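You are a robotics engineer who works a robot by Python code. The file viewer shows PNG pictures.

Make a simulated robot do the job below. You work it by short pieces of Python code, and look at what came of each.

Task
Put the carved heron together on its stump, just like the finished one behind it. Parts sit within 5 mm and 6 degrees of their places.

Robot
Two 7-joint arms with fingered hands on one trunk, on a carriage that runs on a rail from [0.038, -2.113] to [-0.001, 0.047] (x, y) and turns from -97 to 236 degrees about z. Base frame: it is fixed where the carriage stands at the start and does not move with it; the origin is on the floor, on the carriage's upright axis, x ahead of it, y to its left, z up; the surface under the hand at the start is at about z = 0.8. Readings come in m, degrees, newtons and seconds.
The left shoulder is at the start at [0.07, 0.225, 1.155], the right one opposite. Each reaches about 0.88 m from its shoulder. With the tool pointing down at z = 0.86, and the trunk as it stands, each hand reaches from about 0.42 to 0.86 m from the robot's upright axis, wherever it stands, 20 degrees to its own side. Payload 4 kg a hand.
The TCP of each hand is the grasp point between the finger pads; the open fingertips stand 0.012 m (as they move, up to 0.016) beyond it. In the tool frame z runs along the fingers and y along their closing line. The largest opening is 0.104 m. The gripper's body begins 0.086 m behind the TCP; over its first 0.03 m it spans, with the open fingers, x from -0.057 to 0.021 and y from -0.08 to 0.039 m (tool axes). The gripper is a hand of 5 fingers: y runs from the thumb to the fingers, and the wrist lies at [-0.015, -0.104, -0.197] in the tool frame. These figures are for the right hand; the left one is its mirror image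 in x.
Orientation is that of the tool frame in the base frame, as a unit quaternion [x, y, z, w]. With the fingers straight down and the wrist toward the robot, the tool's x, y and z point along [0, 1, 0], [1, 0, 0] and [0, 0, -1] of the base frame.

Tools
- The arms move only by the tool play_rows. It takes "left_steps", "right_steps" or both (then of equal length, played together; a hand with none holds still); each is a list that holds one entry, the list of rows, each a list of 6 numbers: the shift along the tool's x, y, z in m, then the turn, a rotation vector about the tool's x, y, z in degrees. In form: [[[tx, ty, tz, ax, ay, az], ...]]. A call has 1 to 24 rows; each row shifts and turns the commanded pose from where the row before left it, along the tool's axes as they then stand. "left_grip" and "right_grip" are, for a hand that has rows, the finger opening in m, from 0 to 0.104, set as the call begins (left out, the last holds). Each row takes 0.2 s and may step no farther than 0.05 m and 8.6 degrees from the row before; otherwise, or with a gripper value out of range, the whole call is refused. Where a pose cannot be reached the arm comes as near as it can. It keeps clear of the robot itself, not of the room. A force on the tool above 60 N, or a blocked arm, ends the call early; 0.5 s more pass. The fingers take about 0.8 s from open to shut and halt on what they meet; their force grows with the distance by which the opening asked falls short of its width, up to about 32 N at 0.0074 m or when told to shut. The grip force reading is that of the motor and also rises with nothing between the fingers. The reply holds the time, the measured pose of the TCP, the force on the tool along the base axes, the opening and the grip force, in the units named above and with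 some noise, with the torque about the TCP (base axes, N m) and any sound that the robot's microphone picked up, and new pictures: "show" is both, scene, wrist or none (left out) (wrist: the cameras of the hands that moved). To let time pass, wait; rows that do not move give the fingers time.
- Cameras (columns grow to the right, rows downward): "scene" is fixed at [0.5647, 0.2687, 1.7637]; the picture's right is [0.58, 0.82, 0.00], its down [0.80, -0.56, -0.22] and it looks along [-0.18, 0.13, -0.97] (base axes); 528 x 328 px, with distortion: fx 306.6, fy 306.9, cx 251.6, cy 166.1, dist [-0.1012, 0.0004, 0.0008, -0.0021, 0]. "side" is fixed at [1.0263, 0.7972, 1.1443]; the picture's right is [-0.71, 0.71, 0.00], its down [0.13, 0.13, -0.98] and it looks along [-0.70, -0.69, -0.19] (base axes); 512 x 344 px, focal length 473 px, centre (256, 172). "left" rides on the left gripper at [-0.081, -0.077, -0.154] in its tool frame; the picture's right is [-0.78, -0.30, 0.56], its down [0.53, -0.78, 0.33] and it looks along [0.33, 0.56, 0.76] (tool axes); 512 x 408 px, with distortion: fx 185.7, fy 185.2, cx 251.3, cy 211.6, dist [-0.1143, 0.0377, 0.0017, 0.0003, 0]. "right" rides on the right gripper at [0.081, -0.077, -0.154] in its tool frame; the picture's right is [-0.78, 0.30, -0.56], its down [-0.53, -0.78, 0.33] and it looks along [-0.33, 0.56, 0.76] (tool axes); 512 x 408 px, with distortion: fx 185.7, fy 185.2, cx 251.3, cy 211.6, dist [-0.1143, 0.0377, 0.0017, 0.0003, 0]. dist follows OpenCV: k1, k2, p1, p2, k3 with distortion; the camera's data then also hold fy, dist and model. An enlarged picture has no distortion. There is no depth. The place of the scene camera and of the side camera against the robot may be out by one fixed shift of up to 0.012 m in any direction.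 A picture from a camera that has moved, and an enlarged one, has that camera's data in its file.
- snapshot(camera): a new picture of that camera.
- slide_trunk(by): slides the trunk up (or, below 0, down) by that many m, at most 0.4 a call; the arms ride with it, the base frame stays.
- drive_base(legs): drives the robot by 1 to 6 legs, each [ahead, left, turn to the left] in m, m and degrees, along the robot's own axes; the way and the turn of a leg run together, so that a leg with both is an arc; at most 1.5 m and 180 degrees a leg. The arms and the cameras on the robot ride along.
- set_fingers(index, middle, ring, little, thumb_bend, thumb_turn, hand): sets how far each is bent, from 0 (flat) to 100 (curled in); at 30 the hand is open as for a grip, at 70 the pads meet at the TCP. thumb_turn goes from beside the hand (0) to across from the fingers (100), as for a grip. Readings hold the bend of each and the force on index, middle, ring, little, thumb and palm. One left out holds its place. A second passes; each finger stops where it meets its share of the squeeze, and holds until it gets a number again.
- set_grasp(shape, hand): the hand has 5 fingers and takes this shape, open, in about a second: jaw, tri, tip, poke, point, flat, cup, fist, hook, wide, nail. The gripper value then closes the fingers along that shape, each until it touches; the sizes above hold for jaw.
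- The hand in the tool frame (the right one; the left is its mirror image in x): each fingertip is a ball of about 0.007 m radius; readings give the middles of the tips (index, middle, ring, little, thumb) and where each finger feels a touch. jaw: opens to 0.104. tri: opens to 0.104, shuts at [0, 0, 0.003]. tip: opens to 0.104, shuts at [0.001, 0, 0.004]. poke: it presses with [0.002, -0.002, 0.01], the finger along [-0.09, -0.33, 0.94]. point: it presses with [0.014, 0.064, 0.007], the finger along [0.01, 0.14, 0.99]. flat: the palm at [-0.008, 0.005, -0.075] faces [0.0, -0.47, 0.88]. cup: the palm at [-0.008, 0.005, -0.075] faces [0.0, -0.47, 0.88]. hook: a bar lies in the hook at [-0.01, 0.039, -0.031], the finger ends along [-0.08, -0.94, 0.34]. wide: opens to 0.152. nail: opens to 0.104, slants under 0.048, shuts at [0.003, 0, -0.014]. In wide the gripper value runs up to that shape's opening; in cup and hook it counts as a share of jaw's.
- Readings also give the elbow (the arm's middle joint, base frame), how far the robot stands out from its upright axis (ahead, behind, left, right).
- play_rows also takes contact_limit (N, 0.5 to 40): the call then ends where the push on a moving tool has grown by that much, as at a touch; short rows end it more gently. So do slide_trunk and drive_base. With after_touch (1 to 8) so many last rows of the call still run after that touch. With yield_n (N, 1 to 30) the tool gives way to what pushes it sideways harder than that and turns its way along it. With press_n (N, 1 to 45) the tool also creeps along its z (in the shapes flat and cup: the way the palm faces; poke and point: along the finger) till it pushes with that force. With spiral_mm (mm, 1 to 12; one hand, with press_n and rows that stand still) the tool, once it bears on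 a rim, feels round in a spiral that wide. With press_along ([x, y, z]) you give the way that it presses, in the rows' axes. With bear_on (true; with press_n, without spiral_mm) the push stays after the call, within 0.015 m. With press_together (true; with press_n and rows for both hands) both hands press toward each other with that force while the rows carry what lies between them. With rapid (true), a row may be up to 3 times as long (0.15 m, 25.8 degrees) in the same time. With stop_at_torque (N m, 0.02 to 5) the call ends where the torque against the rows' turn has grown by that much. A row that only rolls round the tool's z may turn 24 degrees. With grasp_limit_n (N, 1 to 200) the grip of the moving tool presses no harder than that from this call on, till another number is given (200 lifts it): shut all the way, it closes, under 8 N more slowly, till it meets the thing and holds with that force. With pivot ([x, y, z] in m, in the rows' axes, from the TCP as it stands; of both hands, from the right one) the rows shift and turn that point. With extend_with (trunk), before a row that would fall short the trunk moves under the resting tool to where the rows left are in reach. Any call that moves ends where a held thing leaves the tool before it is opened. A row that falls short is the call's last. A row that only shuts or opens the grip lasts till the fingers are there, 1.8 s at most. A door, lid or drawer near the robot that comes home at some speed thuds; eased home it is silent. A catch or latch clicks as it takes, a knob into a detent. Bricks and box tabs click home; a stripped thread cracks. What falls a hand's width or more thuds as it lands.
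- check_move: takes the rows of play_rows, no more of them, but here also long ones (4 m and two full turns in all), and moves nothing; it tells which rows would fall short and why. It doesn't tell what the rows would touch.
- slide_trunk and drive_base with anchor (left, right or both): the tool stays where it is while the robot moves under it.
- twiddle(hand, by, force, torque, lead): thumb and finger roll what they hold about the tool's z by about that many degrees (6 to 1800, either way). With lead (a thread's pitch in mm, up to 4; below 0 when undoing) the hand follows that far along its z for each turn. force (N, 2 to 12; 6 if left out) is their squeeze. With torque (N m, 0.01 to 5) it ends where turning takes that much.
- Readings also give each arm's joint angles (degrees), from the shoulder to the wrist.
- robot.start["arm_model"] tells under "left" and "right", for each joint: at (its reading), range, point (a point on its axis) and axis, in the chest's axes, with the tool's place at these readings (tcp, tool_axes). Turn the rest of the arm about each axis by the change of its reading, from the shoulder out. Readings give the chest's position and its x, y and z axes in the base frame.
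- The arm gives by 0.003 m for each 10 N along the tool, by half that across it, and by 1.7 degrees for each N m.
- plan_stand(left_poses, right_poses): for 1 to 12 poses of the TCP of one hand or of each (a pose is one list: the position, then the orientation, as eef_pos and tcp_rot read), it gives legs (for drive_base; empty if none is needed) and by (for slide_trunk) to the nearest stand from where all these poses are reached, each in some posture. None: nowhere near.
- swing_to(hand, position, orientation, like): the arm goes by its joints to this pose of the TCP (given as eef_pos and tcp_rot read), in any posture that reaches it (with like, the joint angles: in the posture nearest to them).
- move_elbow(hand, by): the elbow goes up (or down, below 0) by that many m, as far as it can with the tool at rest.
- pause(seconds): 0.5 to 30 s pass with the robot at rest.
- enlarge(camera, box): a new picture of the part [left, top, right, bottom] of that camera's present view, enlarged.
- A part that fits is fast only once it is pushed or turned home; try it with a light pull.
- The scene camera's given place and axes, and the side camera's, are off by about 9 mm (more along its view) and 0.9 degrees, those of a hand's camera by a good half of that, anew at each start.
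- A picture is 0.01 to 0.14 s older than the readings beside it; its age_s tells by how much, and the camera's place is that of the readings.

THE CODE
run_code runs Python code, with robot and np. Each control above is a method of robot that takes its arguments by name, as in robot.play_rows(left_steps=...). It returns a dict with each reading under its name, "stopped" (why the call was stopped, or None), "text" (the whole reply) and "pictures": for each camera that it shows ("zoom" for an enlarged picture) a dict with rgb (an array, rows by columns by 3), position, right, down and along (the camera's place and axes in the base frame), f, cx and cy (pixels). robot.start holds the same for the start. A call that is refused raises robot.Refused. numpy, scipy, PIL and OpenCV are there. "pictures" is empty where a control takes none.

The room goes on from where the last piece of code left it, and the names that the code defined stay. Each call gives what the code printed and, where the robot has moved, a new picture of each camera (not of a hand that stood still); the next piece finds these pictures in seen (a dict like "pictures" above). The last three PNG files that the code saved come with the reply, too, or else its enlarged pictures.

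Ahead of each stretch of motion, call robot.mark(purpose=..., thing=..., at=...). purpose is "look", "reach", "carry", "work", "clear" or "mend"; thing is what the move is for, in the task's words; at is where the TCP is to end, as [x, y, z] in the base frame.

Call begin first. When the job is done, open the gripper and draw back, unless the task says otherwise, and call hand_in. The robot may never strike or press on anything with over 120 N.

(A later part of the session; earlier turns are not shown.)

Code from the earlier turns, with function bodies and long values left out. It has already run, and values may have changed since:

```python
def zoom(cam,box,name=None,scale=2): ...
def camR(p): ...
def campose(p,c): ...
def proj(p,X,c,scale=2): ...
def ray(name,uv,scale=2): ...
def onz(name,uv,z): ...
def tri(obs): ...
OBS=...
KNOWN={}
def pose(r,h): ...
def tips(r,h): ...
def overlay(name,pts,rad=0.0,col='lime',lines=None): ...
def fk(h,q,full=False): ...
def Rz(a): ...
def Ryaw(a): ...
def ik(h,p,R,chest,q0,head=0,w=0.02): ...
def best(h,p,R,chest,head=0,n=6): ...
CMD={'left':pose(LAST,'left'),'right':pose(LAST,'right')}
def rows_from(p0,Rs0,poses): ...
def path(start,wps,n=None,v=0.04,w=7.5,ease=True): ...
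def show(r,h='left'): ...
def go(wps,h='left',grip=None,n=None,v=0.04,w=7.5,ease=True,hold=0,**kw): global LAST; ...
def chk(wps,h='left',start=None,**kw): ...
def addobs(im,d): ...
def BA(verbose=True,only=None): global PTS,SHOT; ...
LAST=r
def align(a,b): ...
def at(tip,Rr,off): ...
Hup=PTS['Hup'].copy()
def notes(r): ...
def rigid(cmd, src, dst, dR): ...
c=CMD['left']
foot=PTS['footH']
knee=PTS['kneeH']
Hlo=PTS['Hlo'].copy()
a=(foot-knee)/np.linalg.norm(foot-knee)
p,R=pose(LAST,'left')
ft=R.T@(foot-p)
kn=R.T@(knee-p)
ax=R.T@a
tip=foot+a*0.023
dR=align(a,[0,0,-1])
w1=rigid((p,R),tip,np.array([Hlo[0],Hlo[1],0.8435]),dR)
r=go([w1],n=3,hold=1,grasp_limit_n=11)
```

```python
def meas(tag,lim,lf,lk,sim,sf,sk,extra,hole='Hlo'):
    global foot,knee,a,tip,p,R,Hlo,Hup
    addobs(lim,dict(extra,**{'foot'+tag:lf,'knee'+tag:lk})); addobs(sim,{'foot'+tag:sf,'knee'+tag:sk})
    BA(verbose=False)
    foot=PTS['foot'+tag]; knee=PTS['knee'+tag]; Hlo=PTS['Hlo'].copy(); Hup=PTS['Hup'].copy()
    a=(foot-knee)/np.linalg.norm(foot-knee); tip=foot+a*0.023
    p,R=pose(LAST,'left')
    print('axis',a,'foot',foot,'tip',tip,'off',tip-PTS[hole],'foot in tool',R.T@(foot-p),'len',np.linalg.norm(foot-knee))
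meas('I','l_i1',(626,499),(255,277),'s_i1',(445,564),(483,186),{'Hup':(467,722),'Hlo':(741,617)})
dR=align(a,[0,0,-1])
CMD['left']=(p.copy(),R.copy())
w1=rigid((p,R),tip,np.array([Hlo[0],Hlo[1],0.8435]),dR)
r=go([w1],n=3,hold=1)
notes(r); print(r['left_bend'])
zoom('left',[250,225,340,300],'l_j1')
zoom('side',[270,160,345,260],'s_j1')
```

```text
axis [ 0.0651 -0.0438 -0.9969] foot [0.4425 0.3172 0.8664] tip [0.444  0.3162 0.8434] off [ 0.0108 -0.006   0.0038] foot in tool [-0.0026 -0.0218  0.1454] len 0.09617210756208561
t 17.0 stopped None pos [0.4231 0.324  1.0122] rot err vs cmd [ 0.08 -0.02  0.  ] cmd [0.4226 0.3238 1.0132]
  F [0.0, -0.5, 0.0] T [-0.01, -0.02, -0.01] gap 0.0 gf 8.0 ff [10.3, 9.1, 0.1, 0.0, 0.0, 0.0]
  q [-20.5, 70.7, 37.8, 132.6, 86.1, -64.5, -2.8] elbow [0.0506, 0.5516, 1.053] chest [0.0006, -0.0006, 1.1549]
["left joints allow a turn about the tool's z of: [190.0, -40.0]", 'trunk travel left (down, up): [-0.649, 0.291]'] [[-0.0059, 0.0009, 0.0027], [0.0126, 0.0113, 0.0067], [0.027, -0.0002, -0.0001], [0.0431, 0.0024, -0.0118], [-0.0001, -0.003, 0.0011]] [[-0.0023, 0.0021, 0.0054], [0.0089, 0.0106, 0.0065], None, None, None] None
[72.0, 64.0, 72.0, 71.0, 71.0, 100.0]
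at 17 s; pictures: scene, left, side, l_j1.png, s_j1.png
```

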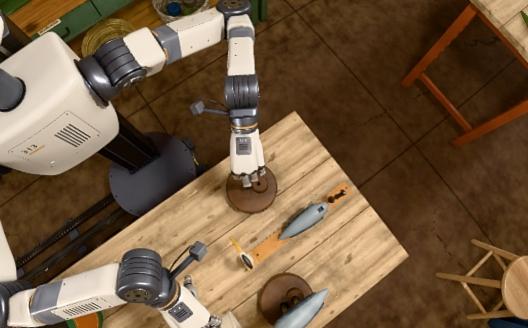

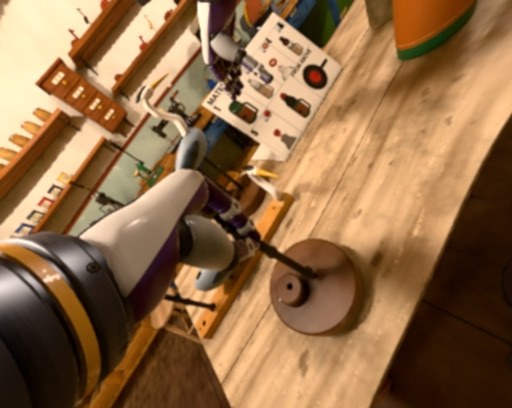

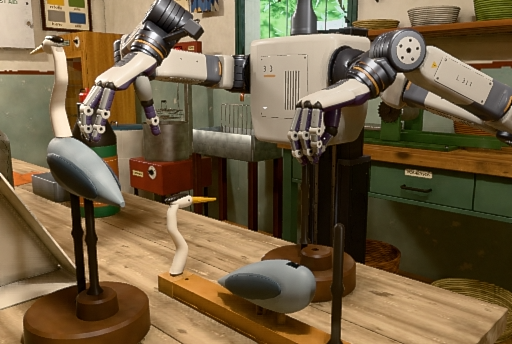

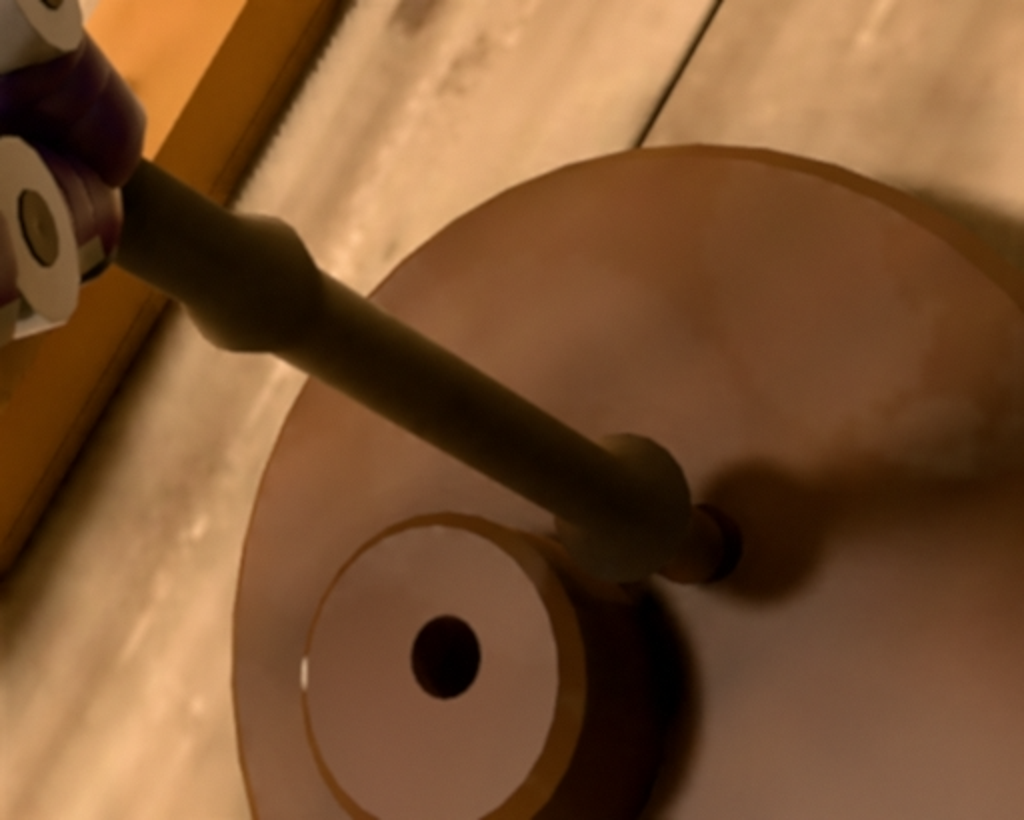

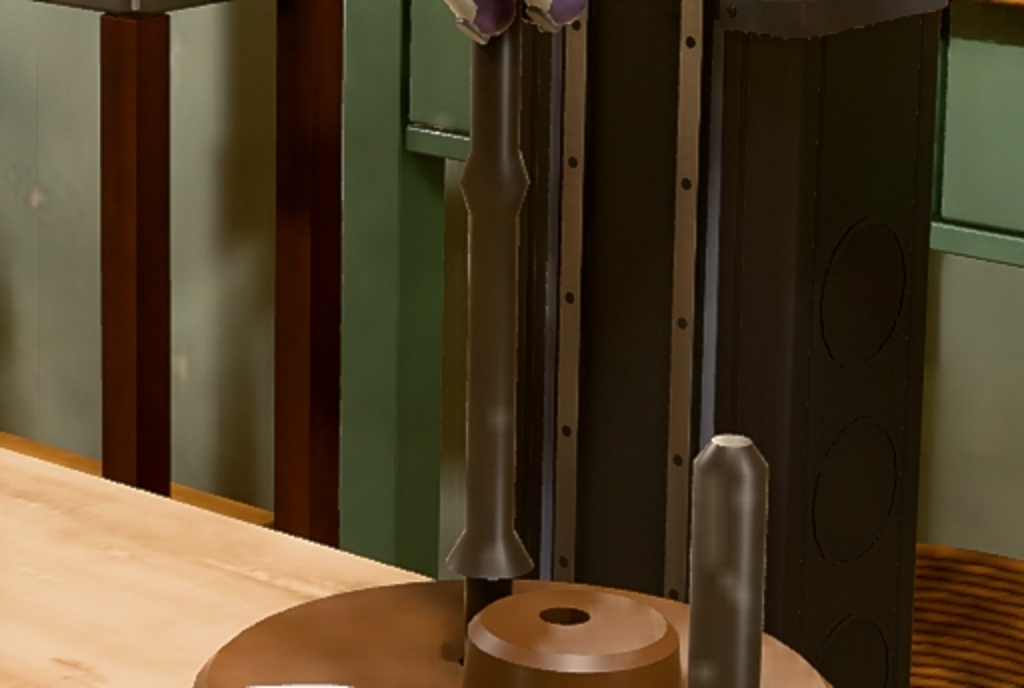

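```python
meas('J','l_j1',(622,507),(252,282),'s_j1',(490,564),(495,184),{'Hup':(446,657),'Hlo':(705,544)})
off=(tip-Hlo)*[1,1,0]
c=CMD['left']
if np.linalg.norm(off)<0.0025:
    r=go([(c[0]-off-[0,0,0.002],c[1]),(c[0]-off*0.3-[0,0,0.029],c[1])],n=8,ease=False,contact_limit=4)
    notes(r)
    zoom('left',[250,225,340,300],'l_k1')
    zoom('side',[270,160,345,260],'s_k1')
```

```text
axis [ 0.0013  0.0099 -1.    ] foot [0.4334 0.3238 0.8658] tip [0.4335 0.3241 0.8428] off [0.0003 0.0019 0.0032] foot in tool [-0.0016 -0.0228  0.145 ] len 0.09660458289477014
t 19.0 stopped None pos [0.4246 0.3236 0.9841] rot err vs cmd [ 0.08 -0.02  0.  ] cmd [0.4225 0.3233 0.9842]
  F [-0.2, 0.6, -0.4] T [0.01, 0.02, -0.02] gap 0.0 gf 7.9 ff [10.2, 9.1, 0.0, 0.0, 6.8, 0.1]
  q [-22.4, 68.0, 34.9, 132.9, 82.5, -62.1, -4.6] elbow [0.0443, 0.5471, 1.0408] chest [0.0005, -0.0005, 1.1549]
["left joints allow a turn about the tool's z of: [190.0, -30.0]", 'trunk travel left (down, up): [-0.649, 0.291]'] [[-0.0057, 0.002, 0.0032], [0.0126, 0.0113, 0.0067], [0.027, -0.0002, -0.0001], [0.0431, 0.0024, -0.0118], [0.0002, -0.0042, 0.001]] [[-0.0019, 0.002, 0.0071], [0.0088, 0.0103, 0.0059], None, None, [0.0001, -0.0001, 0.0018]] None
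at 19 s; pictures: scene, left, side, l_k1.png, s_k1.png
```

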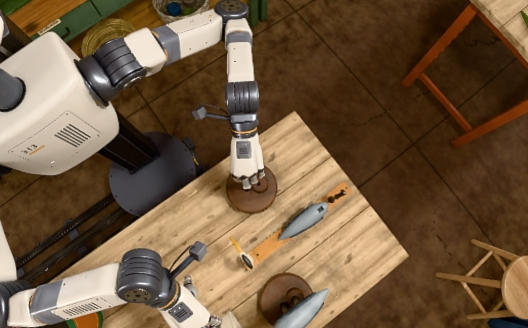

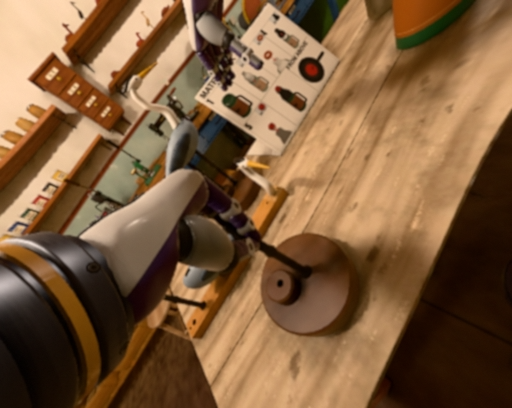

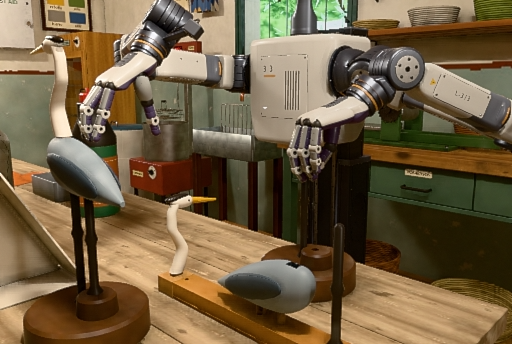

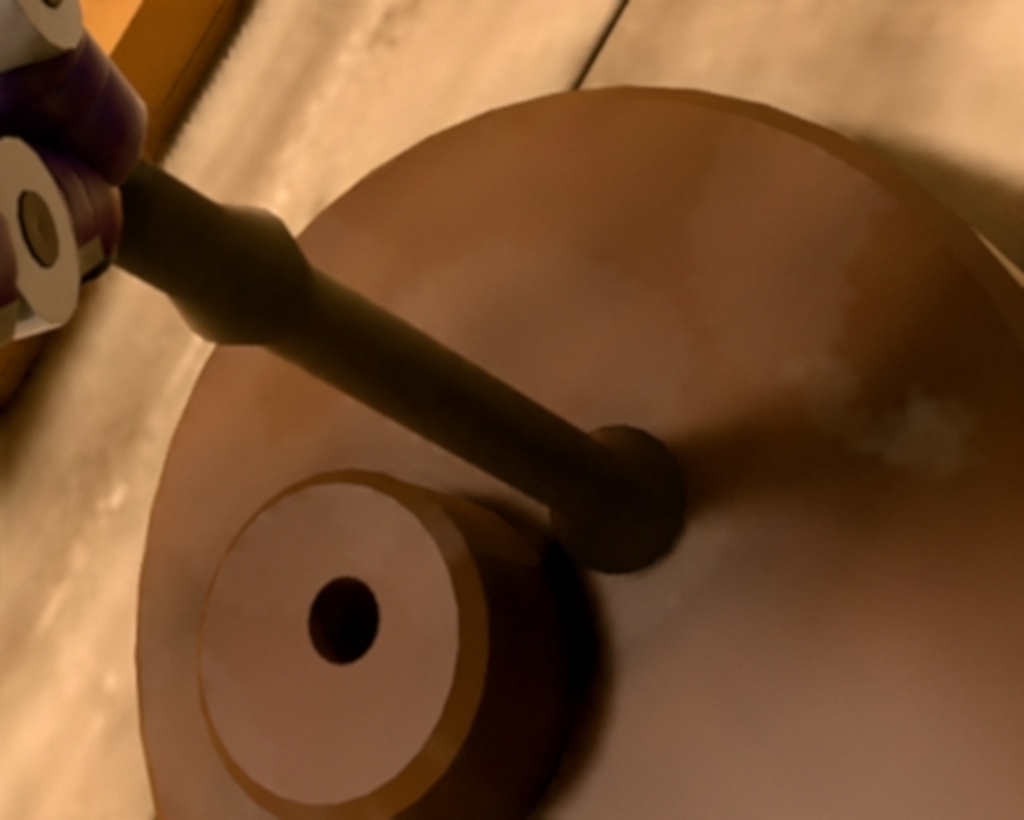

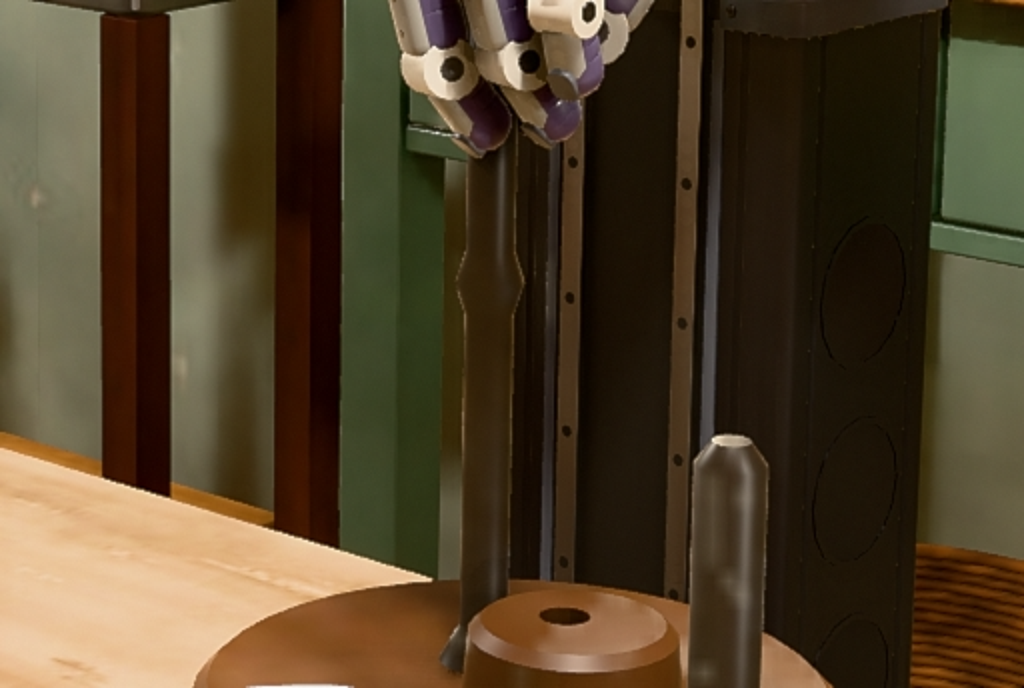

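```python
c=CMD['left']
robot.mark(purpose='clear',thing='long leg',at=[float(x) for x in c[0]+[0,0,0.06]])
r=go([(c[0]-c[1][:,0]*0.0015,c[1])],n=2,hold=1,grip=0.05)
print(r['left_fingertips'])
c=CMD['left']
legS=np.array([0.611,0.5175])
robot.mark(purpose='reach',thing='short leg',at=[0.611,0.5175,0.972])
r=go([(c[0]+[0,0,0.05],c[1]),([0.47,0.375,1.065],Ryaw(-30)),([0.575,0.485,1.05],Ryaw(-30)),([legS[0],legS[1],1.01],Ryaw(-30))])
r=robot.set_grasp(shape='tip',hand='left'); LAST=r; show(r); notes(r); print(r['left_bend'])
zoom('side',[270,160,345,260],'s_m1')
zoom('scene',[207,150,295,215],'c_m1')
zoom('left',[180,165,340,310],'l_m1')
```

```text
t 20.8 stopped None pos [0.4232 0.3225 0.9827] rot err vs cmd [ 0.14 -0.12  0.01] cmd [0.4217 0.322  0.9841]
  F [0.6, 0.0, 0.5] T [-0.03, 0.01, 0.0] gap 0.0505 gf 0.1 ff [0.1, 0.1, 0.1, 0.1, 0.0, 0.0]
  q [-22.5, 67.8, 34.9, 133.2, 82.2, -62.1, -4.5] elbow [0.0412, 0.545, 1.0391] chest [0.0005, -0.0005, 1.1549]
[[-0.0067, 0.0314, 0.0038], [0.0112, 0.0321, 0.0037], [0.0277, 0.0326, 0.0001], [0.0436, 0.0338, -0.0115], [0.0002, -0.0333, 0.0032]]
t 23.5 stopped None pos [0.6118 0.5163 1.0088] rot err vs cmd [ 0.06 -0.1  -0.16] cmd [0.611  0.5175 1.01  ]
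  F [0.3, -0.4, 0.1] T [0.0, -0.03, 0.0] gap 0.0505 gf 0.0 ff [0.1, 0.0, 0.1, 0.0, 0.1, 0.1]
  q [-55.1, 117.1, 41.8, 63.2, 137.6, -55.0, -47.7] elbow [0.2151, 0.5234, 1.2388] chest [-0.0008, 0.0005, 1.1544]
t 24.4 stopped None pos [0.6124 0.5174 1.0089] rot err vs cmd [ 0.16 -0.04 -0.16] cmd [0.611  0.5175 1.01  ]
  F [0.0, 0.7, -0.9] T [-0.02, -0.02, 0.0] gap 0.102 gf 0.1 ff [0.1, 0.0, 0.0, 0.0, 0.0, 0.1]
  q [-55.0, 117.1, 41.8, 63.2, 137.5, -55.0, -47.6] elbow [0.2136, 0.5249, 1.2378] chest [-0.0009, 0.0006, 1.1544]
['trunk travel left (down, up): [-0.649, 0.291]'] [[-0.0002, 0.0566, 0.0026], [0.0088, -0.0044, -0.0422], [0.026, -0.0077, -0.0532], [0.0366, -0.0081, -0.0572], [-0.0008, -0.0587, 0.0013]] None None
[31.0, 91.0, 94.0, 93.0, 33.0, 97.0]
at 24 s; pictures: scene, left, side, s_m1.png, c_m1.png, l_m1.png
```

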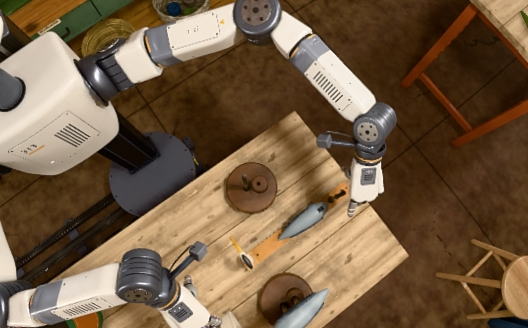

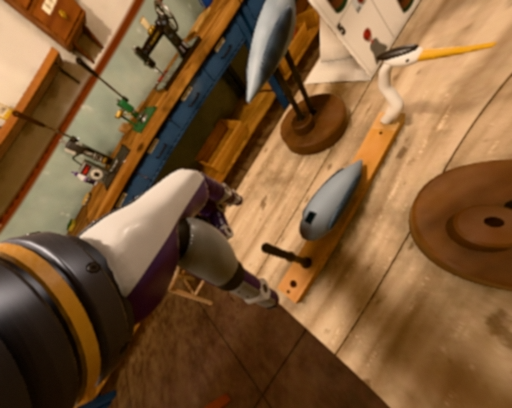

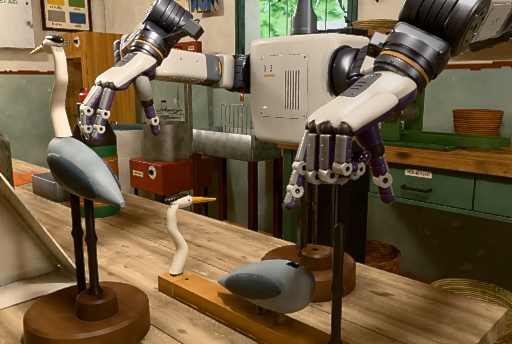

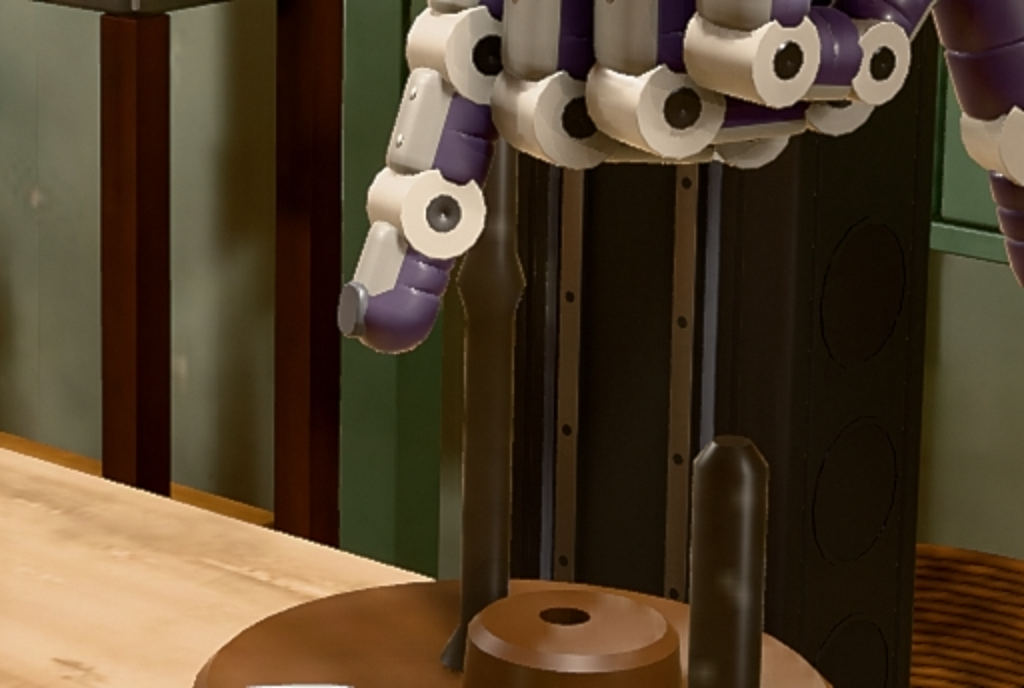

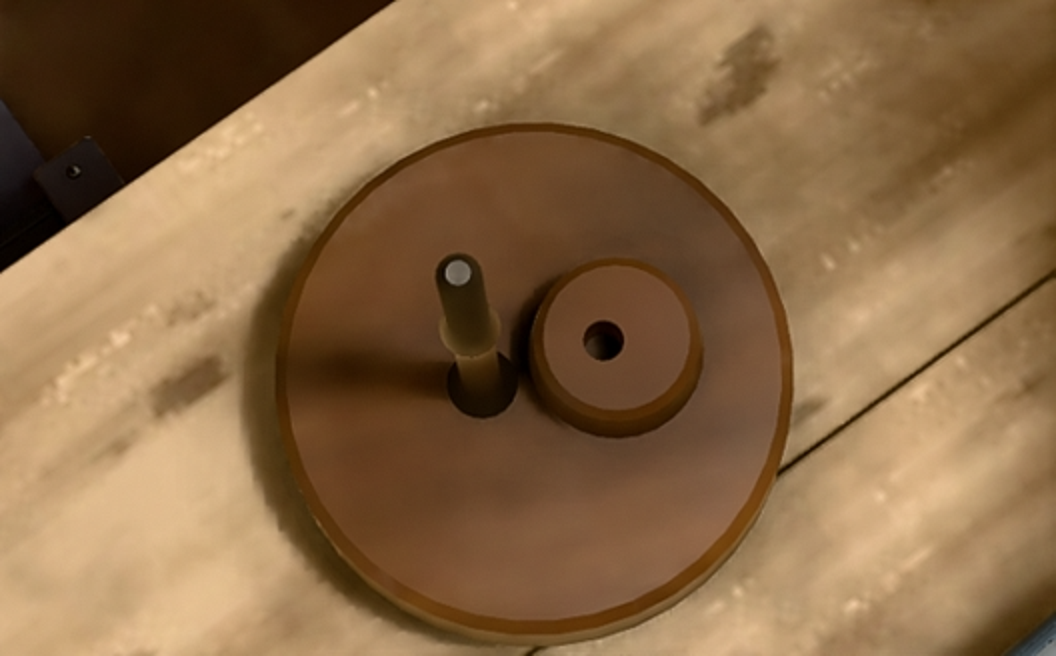

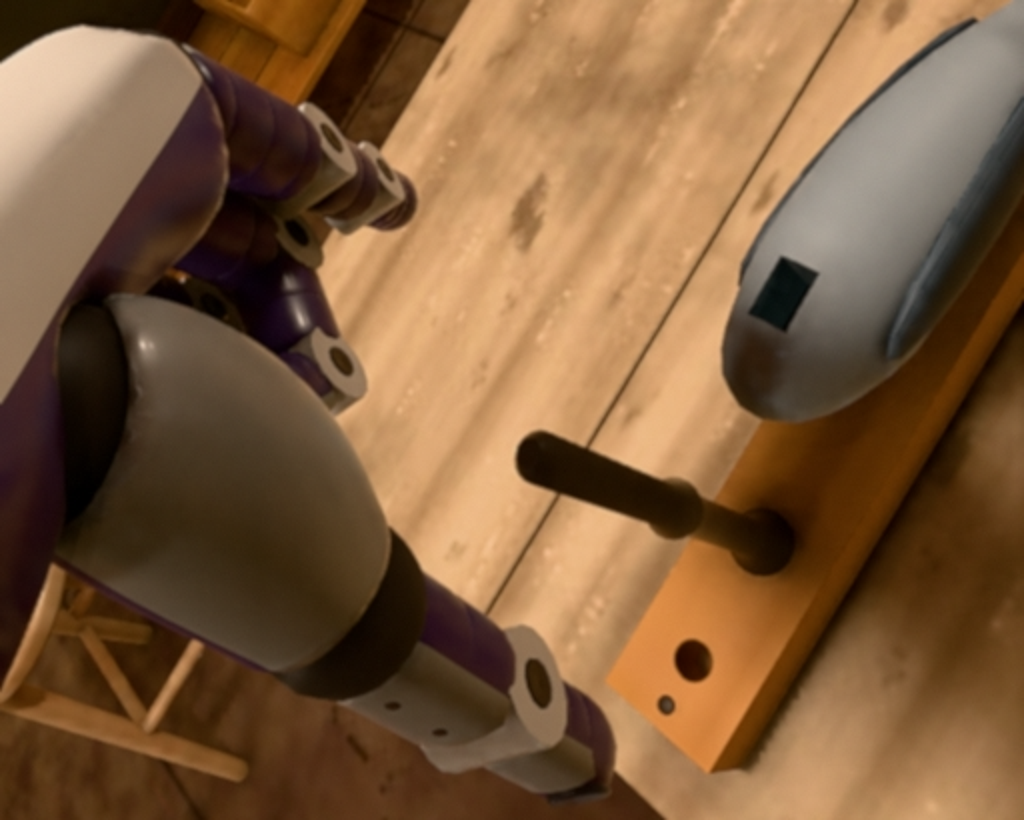

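```python
c=CMD['left']
r=go([([0.6100,0.5176,0.9695],c[1])],n=5,grip=0.028)
notes(r)
T=tips(r,'left'); print(T[0],T[4],(T[0]+T[4])/2)
zoom('left',[215,195,325,285],'l_n1'); overlay('l_n1',[PTS['shortTop'],PTS['shortFoot']])
zoom('side',[300,195,385,255],'s_n1'); overlay('s_n1',[T[0],T[4]],0.007)
```

```text
t 26.0 stopped None pos [0.6108 0.5167 0.9671] rot err vs cmd [ 0.06 -0.1  -0.16] cmd [0.61   0.5176 0.9695]
  F [0.3, 0.5, 0.1] T [-0.01, -0.01, 0.0] gap 0.0308 gf 5.7 ff [0.0, 0.0, 0.1, 0.1, 0.1, 0.0]
  q [-59.5, 116.0, 42.2, 64.6, 138.5, -50.6, -49.8] elbow [0.2157, 0.5237, 1.2247] chest [-0.0009, 0.0006, 1.1544]
["left joints allow a turn about the tool's z of: [20.0, -150.0]", 'trunk travel left (down, up): [-0.649, 0.291]'] [[-0.0011, 0.0186, 0.003], [0.008, -0.004, -0.0478], [0.0258, -0.0071, -0.0558], [0.0351, -0.0094, -0.0628], [0.0008, -0.0219, 0.0022]] None None
[0.6263 0.5064 0.9641] [0.5923 0.5284 0.9649] [0.6093 0.5174 0.9645]
at 26 s; pictures: scene, left, side, l_n1.png, s_n1.png
```

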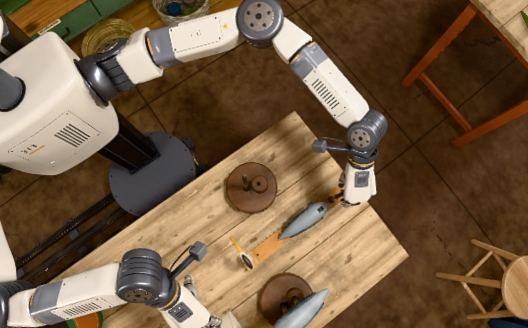

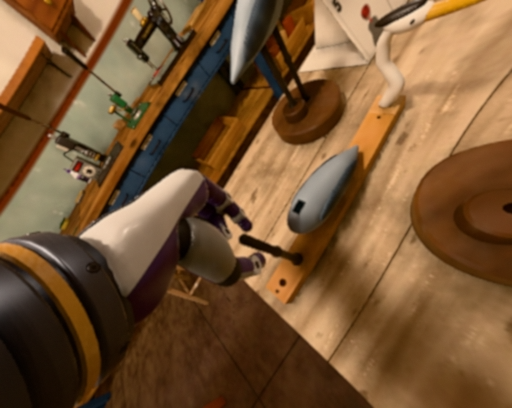

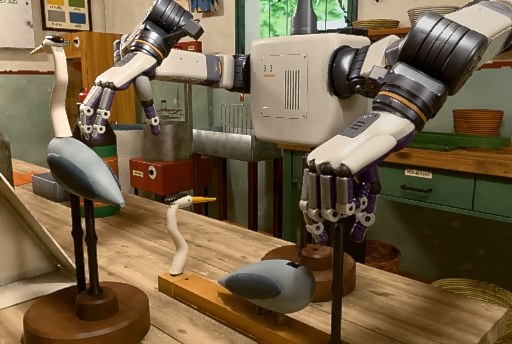

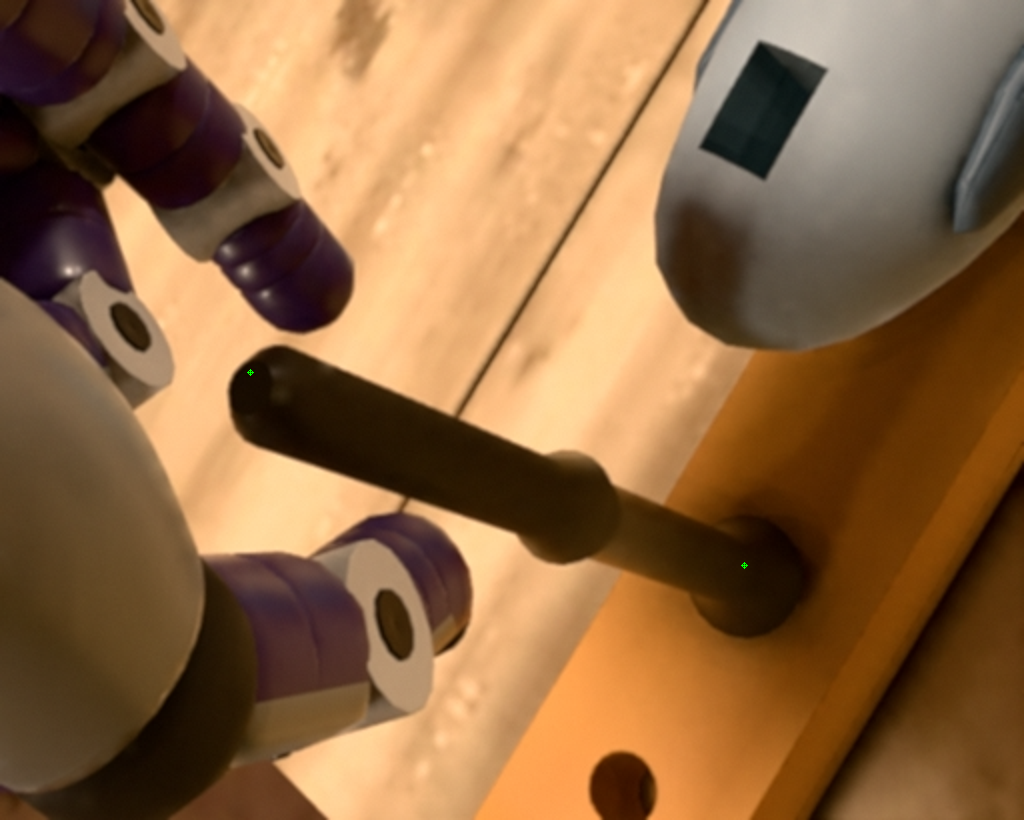

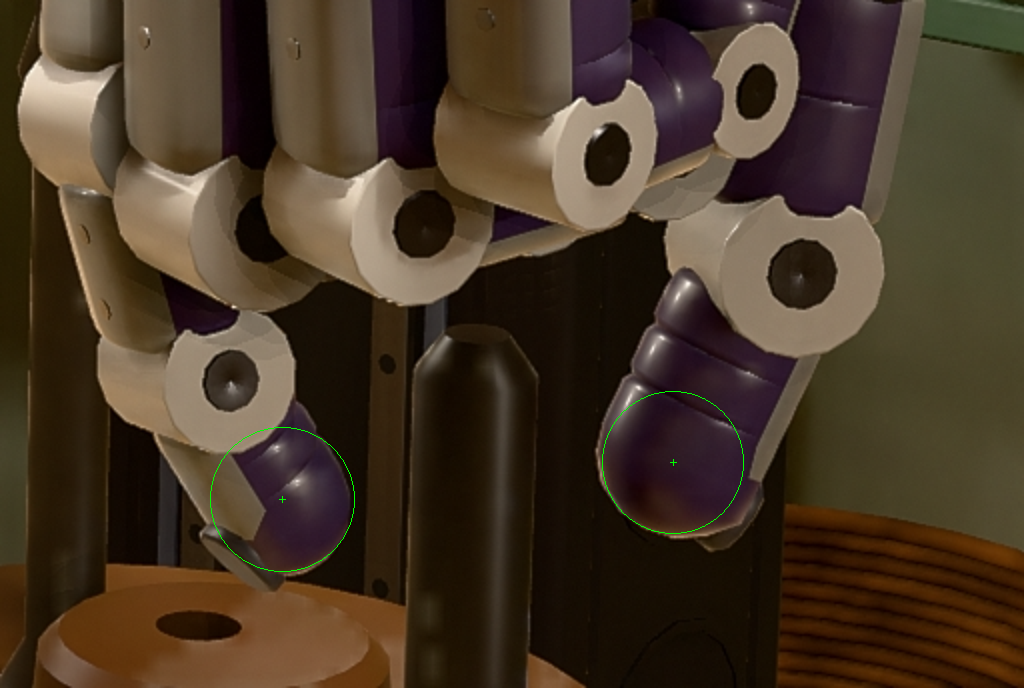

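```python
addobs('l_n1',{'shortTop':(253,384),'shortFoot':(749,576),'sockA':(765,181),'sockB':(699,147),'sockC':(760,40),'sockD':(828,69)})
addobs('s_n1',{'shortTop':(477,334),'Hup':(199,625)})
OBS['Li2']={'l_n1':(300,278),'s_n1':(279,502)}; KNOWN['Li2']=(T[0],0.0008)
OBS['Lt2']={'l_n1':(404,578),'s_n1':(675,462)}; KNOWN['Lt2']=(T[4],0.0008)
BA(only=['shortTop','shortFoot','Li2','Lt2','Hup','sockA','sockB','sockC','sockD'])
p,R=pose(LAST,'left')
g=PTS['shortTop']+(PTS['shortFoot']-PTS['shortTop'])*0.1
print('rod',R.T@(g-p),'index',R.T@(PTS['Li2']-p),'thumb',R.T@(PTS['Lt2']-p))
```

```text
scene [ -1.9876   4.4918 -12.8907] [ 0.0036 -0.9415 -0.4407]
side [  5.1366   8.0792 -13.0131] [-0.2404 -0.3291  0.1086]
left [ 1.8571  6.2938 -2.0928] [ 0.3168 -0.2943 -0.4762]
right [ 2.1884  0.5968 13.0802] [ 0.136  -0.7856 -0.4435]
Hup [0.4468 0.3579 0.8648] sd [0.4 0.4 0.5] {'c_stump': (1, 0), 'l_stump': (0, 0), 's_legs': (-1, 0), 'l_d1': (0, 0), 's_d1': (1, 0), 'l_e1': (-1, -1), 'l_f1': (1, 1), 's_f1': (0, 0), 'l_g1': (1, 0), 'l_h1': (0, 0), 'l_i1': (0, 0), 'l_j1': (0, 0), 's_n1': (0, 0)}
shortTop [0.6108 0.5177 0.98  ] sd [0.4 0.3 0.3] {'c_legs': (0, 1), 's_legs': (0, 0), 'l_legs': (-5, 3), 'l_a1': (1, 0), 's_a1': (-2, 0), 's_d1': (1, 1), 'l_n1': (1, 1), 's_n1': (0, -1)}
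sockA [0.6062 0.4626 0.9137] sd [0.5 0.4 0.6] {'c_legs': (1, -1), 'l_legs': (0, 0), 's_legs': (7, 2), 'l_a2': (0, -1), 'l_n1': (0, -3)}
sockB [0.6179 0.4629 0.9133] sd [0.4 0.4 0.5] {'c_legs': (1, 0), 'l_legs': (0, 0), 's_legs': (0, 0), 'l_a2': (0, -1), 'l_n1': (1, 0)}
sockC [0.6183 0.4453 0.9141] sd [0.4 0.4 0.5] {'c_legs': (0, 0), 'l_legs': (1, 1), 's_legs': (-1, -1), 'l_a2': (0, -1), 'l_n1': (0, 1)}
sockD [0.6068 0.4449 0.9142] sd [0.4 0.4 0.6] {'c_legs': (0, 0), 'l_legs': (1, 0), 's_legs': (4, 1), 'l_a2': (0, 0), 'l_n1': (0, -1)}
shortFoot [0.6115 0.5178 0.8301] sd [0.7 0.5 1.3] {'c_legs': (0, 0), 'l_tips2': (1, 0), 'l_a1': (0, 1), 'l_n1': (-1, -1)}
Li2 [0.6268 0.5066 0.964 ] sd [0.4 0.3 0.3] {'l_n1': (0, -2), 's_n1': (2, 0)}
Lt2 [0.5906 0.5273 0.9643] sd [0.4 0.4 0.3] {'l_n1': (-1, 4), 's_n1': (-3, 0)}
rod [ 0.0009 -0.0004  0.0021] index [-0.0007  0.0189  0.0031] thumb [-0.001  -0.0228  0.0028]
at 26 s; pictures: none, as the robot has not moved
```

```python
c=CMD['left']
r=go([(c[0]+c[1]@np.array([0.0016,0.0008,0]),c[1])],n=1,hold=4,grip=0.0,grasp_limit_n=9)
notes(r); print(r['left_bend'])
zoom('left',[215,195,325,285],'l_o1')
zoom('side',[300,195,385,255],'s_o1')
```

```text
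t 27.5 stopped None pos [0.6106 0.5187 0.9682] rot err vs cmd [ 0.06 -0.1  -0.16] cmd [0.6115 0.5186 0.9695]
  F [-1.2, -0.2, 0.5] T [0.02, -0.02, -0.01] gap 0.0032 gf 9.1 ff [9.3, 0.0, 0.0, 0.0, 9.3, 0.0]
  q [-60.0, 116.4, 42.4, 63.8, 138.9, -50.8, -50.2] elbow [0.2209, 0.5237, 1.2248] chest [-0.0009, 0.0006, 1.1544]
["left joints allow a turn about the tool's z of: [20.0, -150.0]", 'trunk travel left (down, up): [-0.649, 0.291]'] [[-0.0008, 0.0087, 0.0046], [0.0094, -0.004, -0.0535], [0.0249, -0.0062, -0.0599], [0.0355, -0.0067, -0.066], [-0.0009, -0.0135, 0.0033]] [[-0.0009, 0.0038, 0.0054], None, None, None, [-0.0003, -0.007, 0.0028]] [0.27, 0.09, -0.04]
[66.0, 97.0, 98.0, 99.0, 66.0, 100.0]
at 28 s; pictures: scene, left, side, l_o1.png, s_o1.png
```

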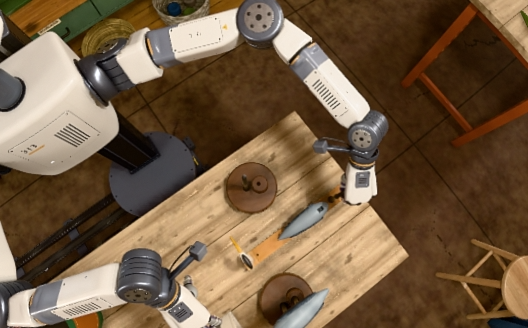

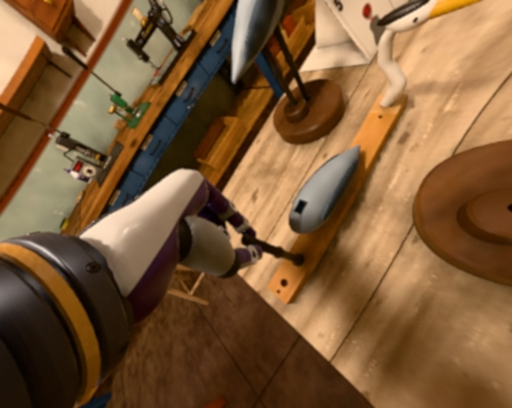

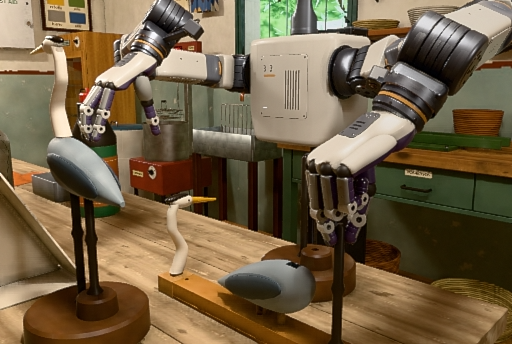

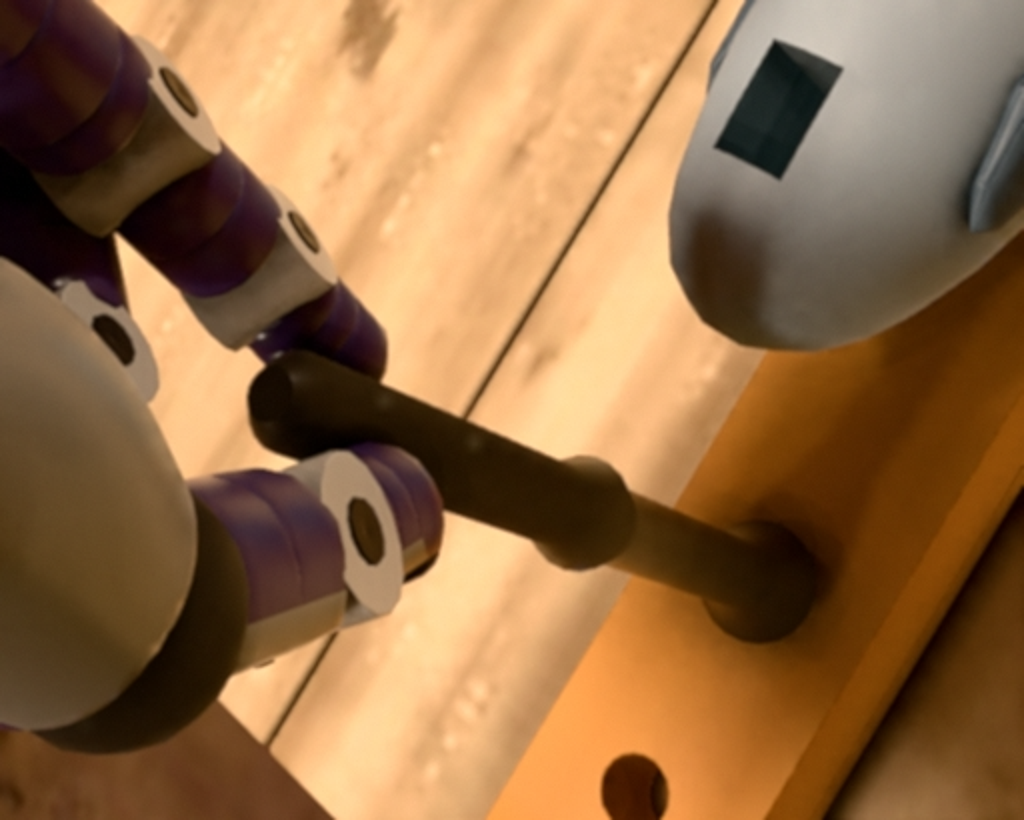

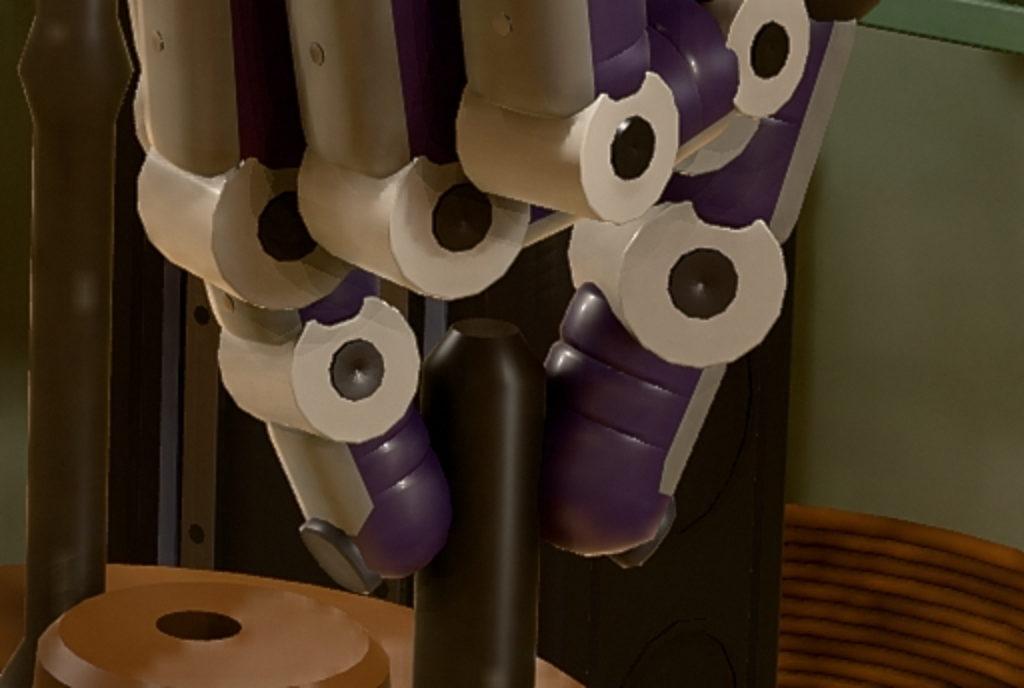

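```python
c=CMD['left']; Hup=PTS['Hup'].copy()
robot.mark(purpose='carry',thing='short leg',at=[float(Hup[0])+0.002,float(Hup[1]),1.005])
r=go([(c[0]+[0,0,0.034],c[1])],n=4,ease=False)
wps=[([0.595,0.515,1.035],c[1]),([0.53,0.47,1.055],c[1]),([Hup[0]+0.003,Hup[1]+0.001,1.042],c[1])]
if r['left_finger_force']>4 and not r['stopped']:
    r=go(wps,v=0.035)
notes(r)
zoom('left',[245,215,345,300],'l_p1')
zoom('side',[280,165,355,265],'s_p1')
```

```text
t 28.8 stopped None pos [0.6114 0.5176 1.0017] rot err vs cmd [ 0.16 -0.04 -0.16] cmd [0.6115 0.5186 1.0035]
  F [0.3, 0.7, -0.1] T [0.02, 0.0, -0.02] gap 0.0039 gf 8.9 ff [10.3, 0.0, 0.1, 0.1, 10.3, 0.1]
  q [-56.0, 116.8, 42.2, 63.3, 137.5, -54.5, -48.1] elbow [0.2139, 0.5208, 1.236] chest [-0.001, 0.0005, 1.1544]
t 31.1 stopped None pos [0.4528 0.3581 1.0391] rot err vs cmd [-0.16  0.04  0.  ] cmd [0.4498 0.3589 1.042 ]
  F [-0.5, -0.7, -0.2] T [-0.01, -0.01, 0.05] gap 0.0035 gf 9.2 ff [9.8, 0.1, 0.1, 0.0, 9.6, 0.1]
  q [-18.0, 90.5, 33.0, 119.4, 97.7, -65.8, 0.6] elbow [0.0885, 0.5638, 1.1621] chest [-0.0008, 0.0005, 1.1544]
["left joints allow a turn about the tool's z of: [170.0, -170.0]", 'trunk travel left (down, up): [-0.649, 0.291]'] [[-0.0024, 0.008, 0.0038], [0.0092, -0.0022, -0.0589], [0.0249, -0.0044, -0.066], [0.0374, -0.0049, -0.0704], [-0.0015, -0.0133, 0.0031]] [[-0.0025, 0.0047, 0.0054], None, None, None, [-0.0007, -0.0081, 0.0025]] None
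at 31 s; pictures: scene, left, side, l_p1.png, s_p1.png
```

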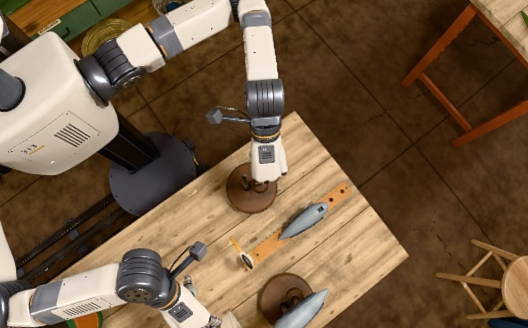

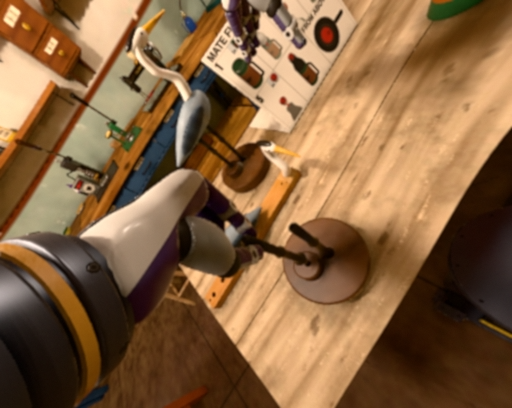

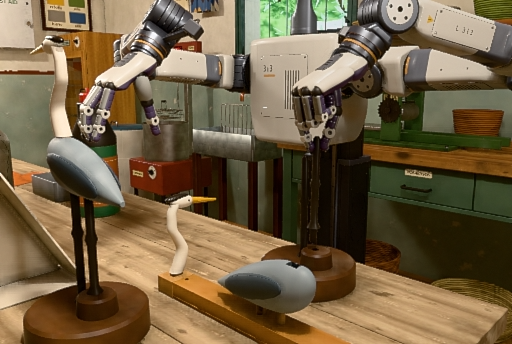

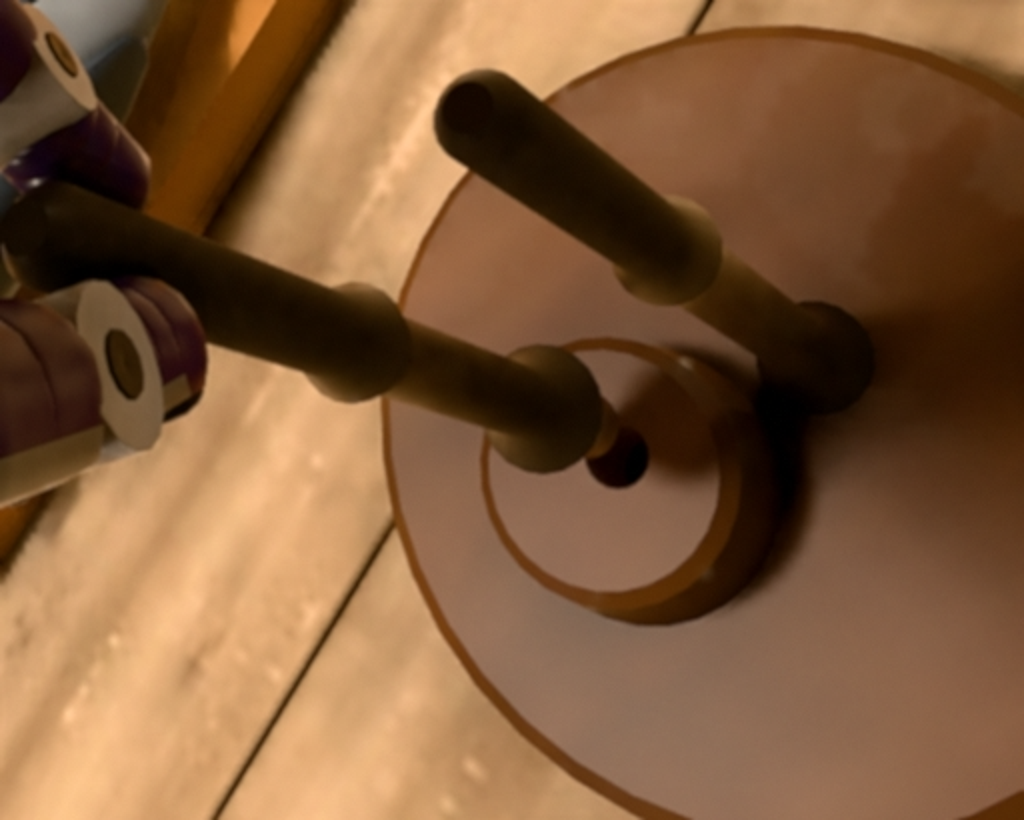

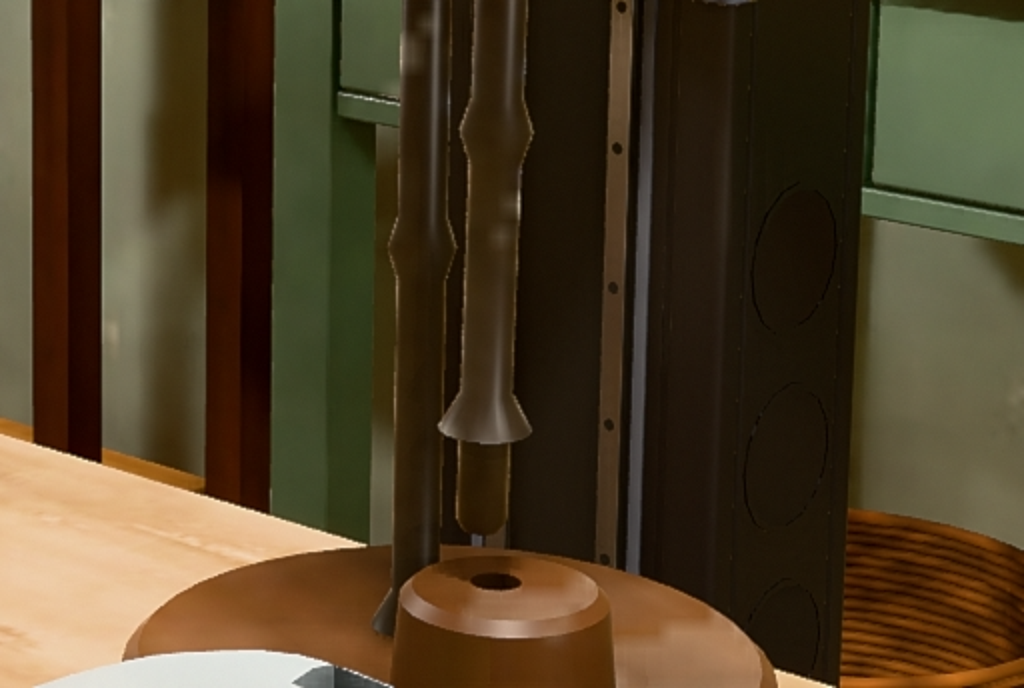

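```python
addobs('l_p1',{'LtopS':(467,108),'LkneeS':(668,250),'LfootS':(815,356)}); addobs('c_m1',{'LtopS':(458,272),'LfootS':(482,383),'Hup':(603,340)}); addobs('s_p1',{'LkneeS':(423,247),'Hup':(496,581)})
meas('P','l_p1',(544,408),(358,342),'s_p1',(485,428),(497,134),{'Hup':(618,457)},hole='Hup')
print(PTS['LtopS'],PTS['LkneeS'],PTS['LfootS'])
dR=align(a,[0,0,-1])
CMD['left']=(p.copy(),R.copy())
w1=rigid((p,R),tip,Hup+[0,0,0.004],dR)
r=go([w1],n=2,hold=1)
notes(r)
zoom('left',[245,215,345,300],'l_q1')
zoom('side',[280,165,355,265],'s_q1')
```

```text
axis [ 0.0008 -0.0209 -0.9998] foot [0.449  0.3551 0.9028] tip [0.449  0.3547 0.8798] off [ 0.0023 -0.0031  0.015 ] foot in tool [-0.0041 -0.0019  0.1363] len 0.0712734721160876
[0.4319 0.3224 1.0161] [0.4327 0.3221 0.9377] [0.433  0.3219 0.8427]
t 32.0 stopped None pos [0.4498 0.3588 1.0293] rot err vs cmd [ 0.3  -0.11 -0.  ] cmd [0.4507 0.3579 1.0282]
  F [1.0, 0.7, -0.1] T [-0.02, 0.0, 0.02] gap 0.0035 gf 8.7 ff [9.7, 0.0, 0.1, 0.1, 9.6, 0.0]
  q [-18.4, 89.7, 32.3, 120.6, 95.2, -65.8, 1.1] elbow [0.0862, 0.5626, 1.159] chest [-0.0009, 0.0007, 1.1544]
["left joints allow a turn about the tool's z of: [180.0, -170.0]", 'trunk travel left (down, up): [-0.649, 0.291]'] [[-0.0024, 0.008, 0.0038], [0.0092, -0.0022, -0.0589], [0.0249, -0.0044, -0.066], [0.0374, -0.0049, -0.0704], [-0.0015, -0.0133, 0.0031]] [[-0.0022, 0.0037, 0.0047], None, None, None, [-0.0009, -0.0077, 0.0035]] None
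at 32 s; pictures: scene, left, side, l_q1.png, s_q1.png
```

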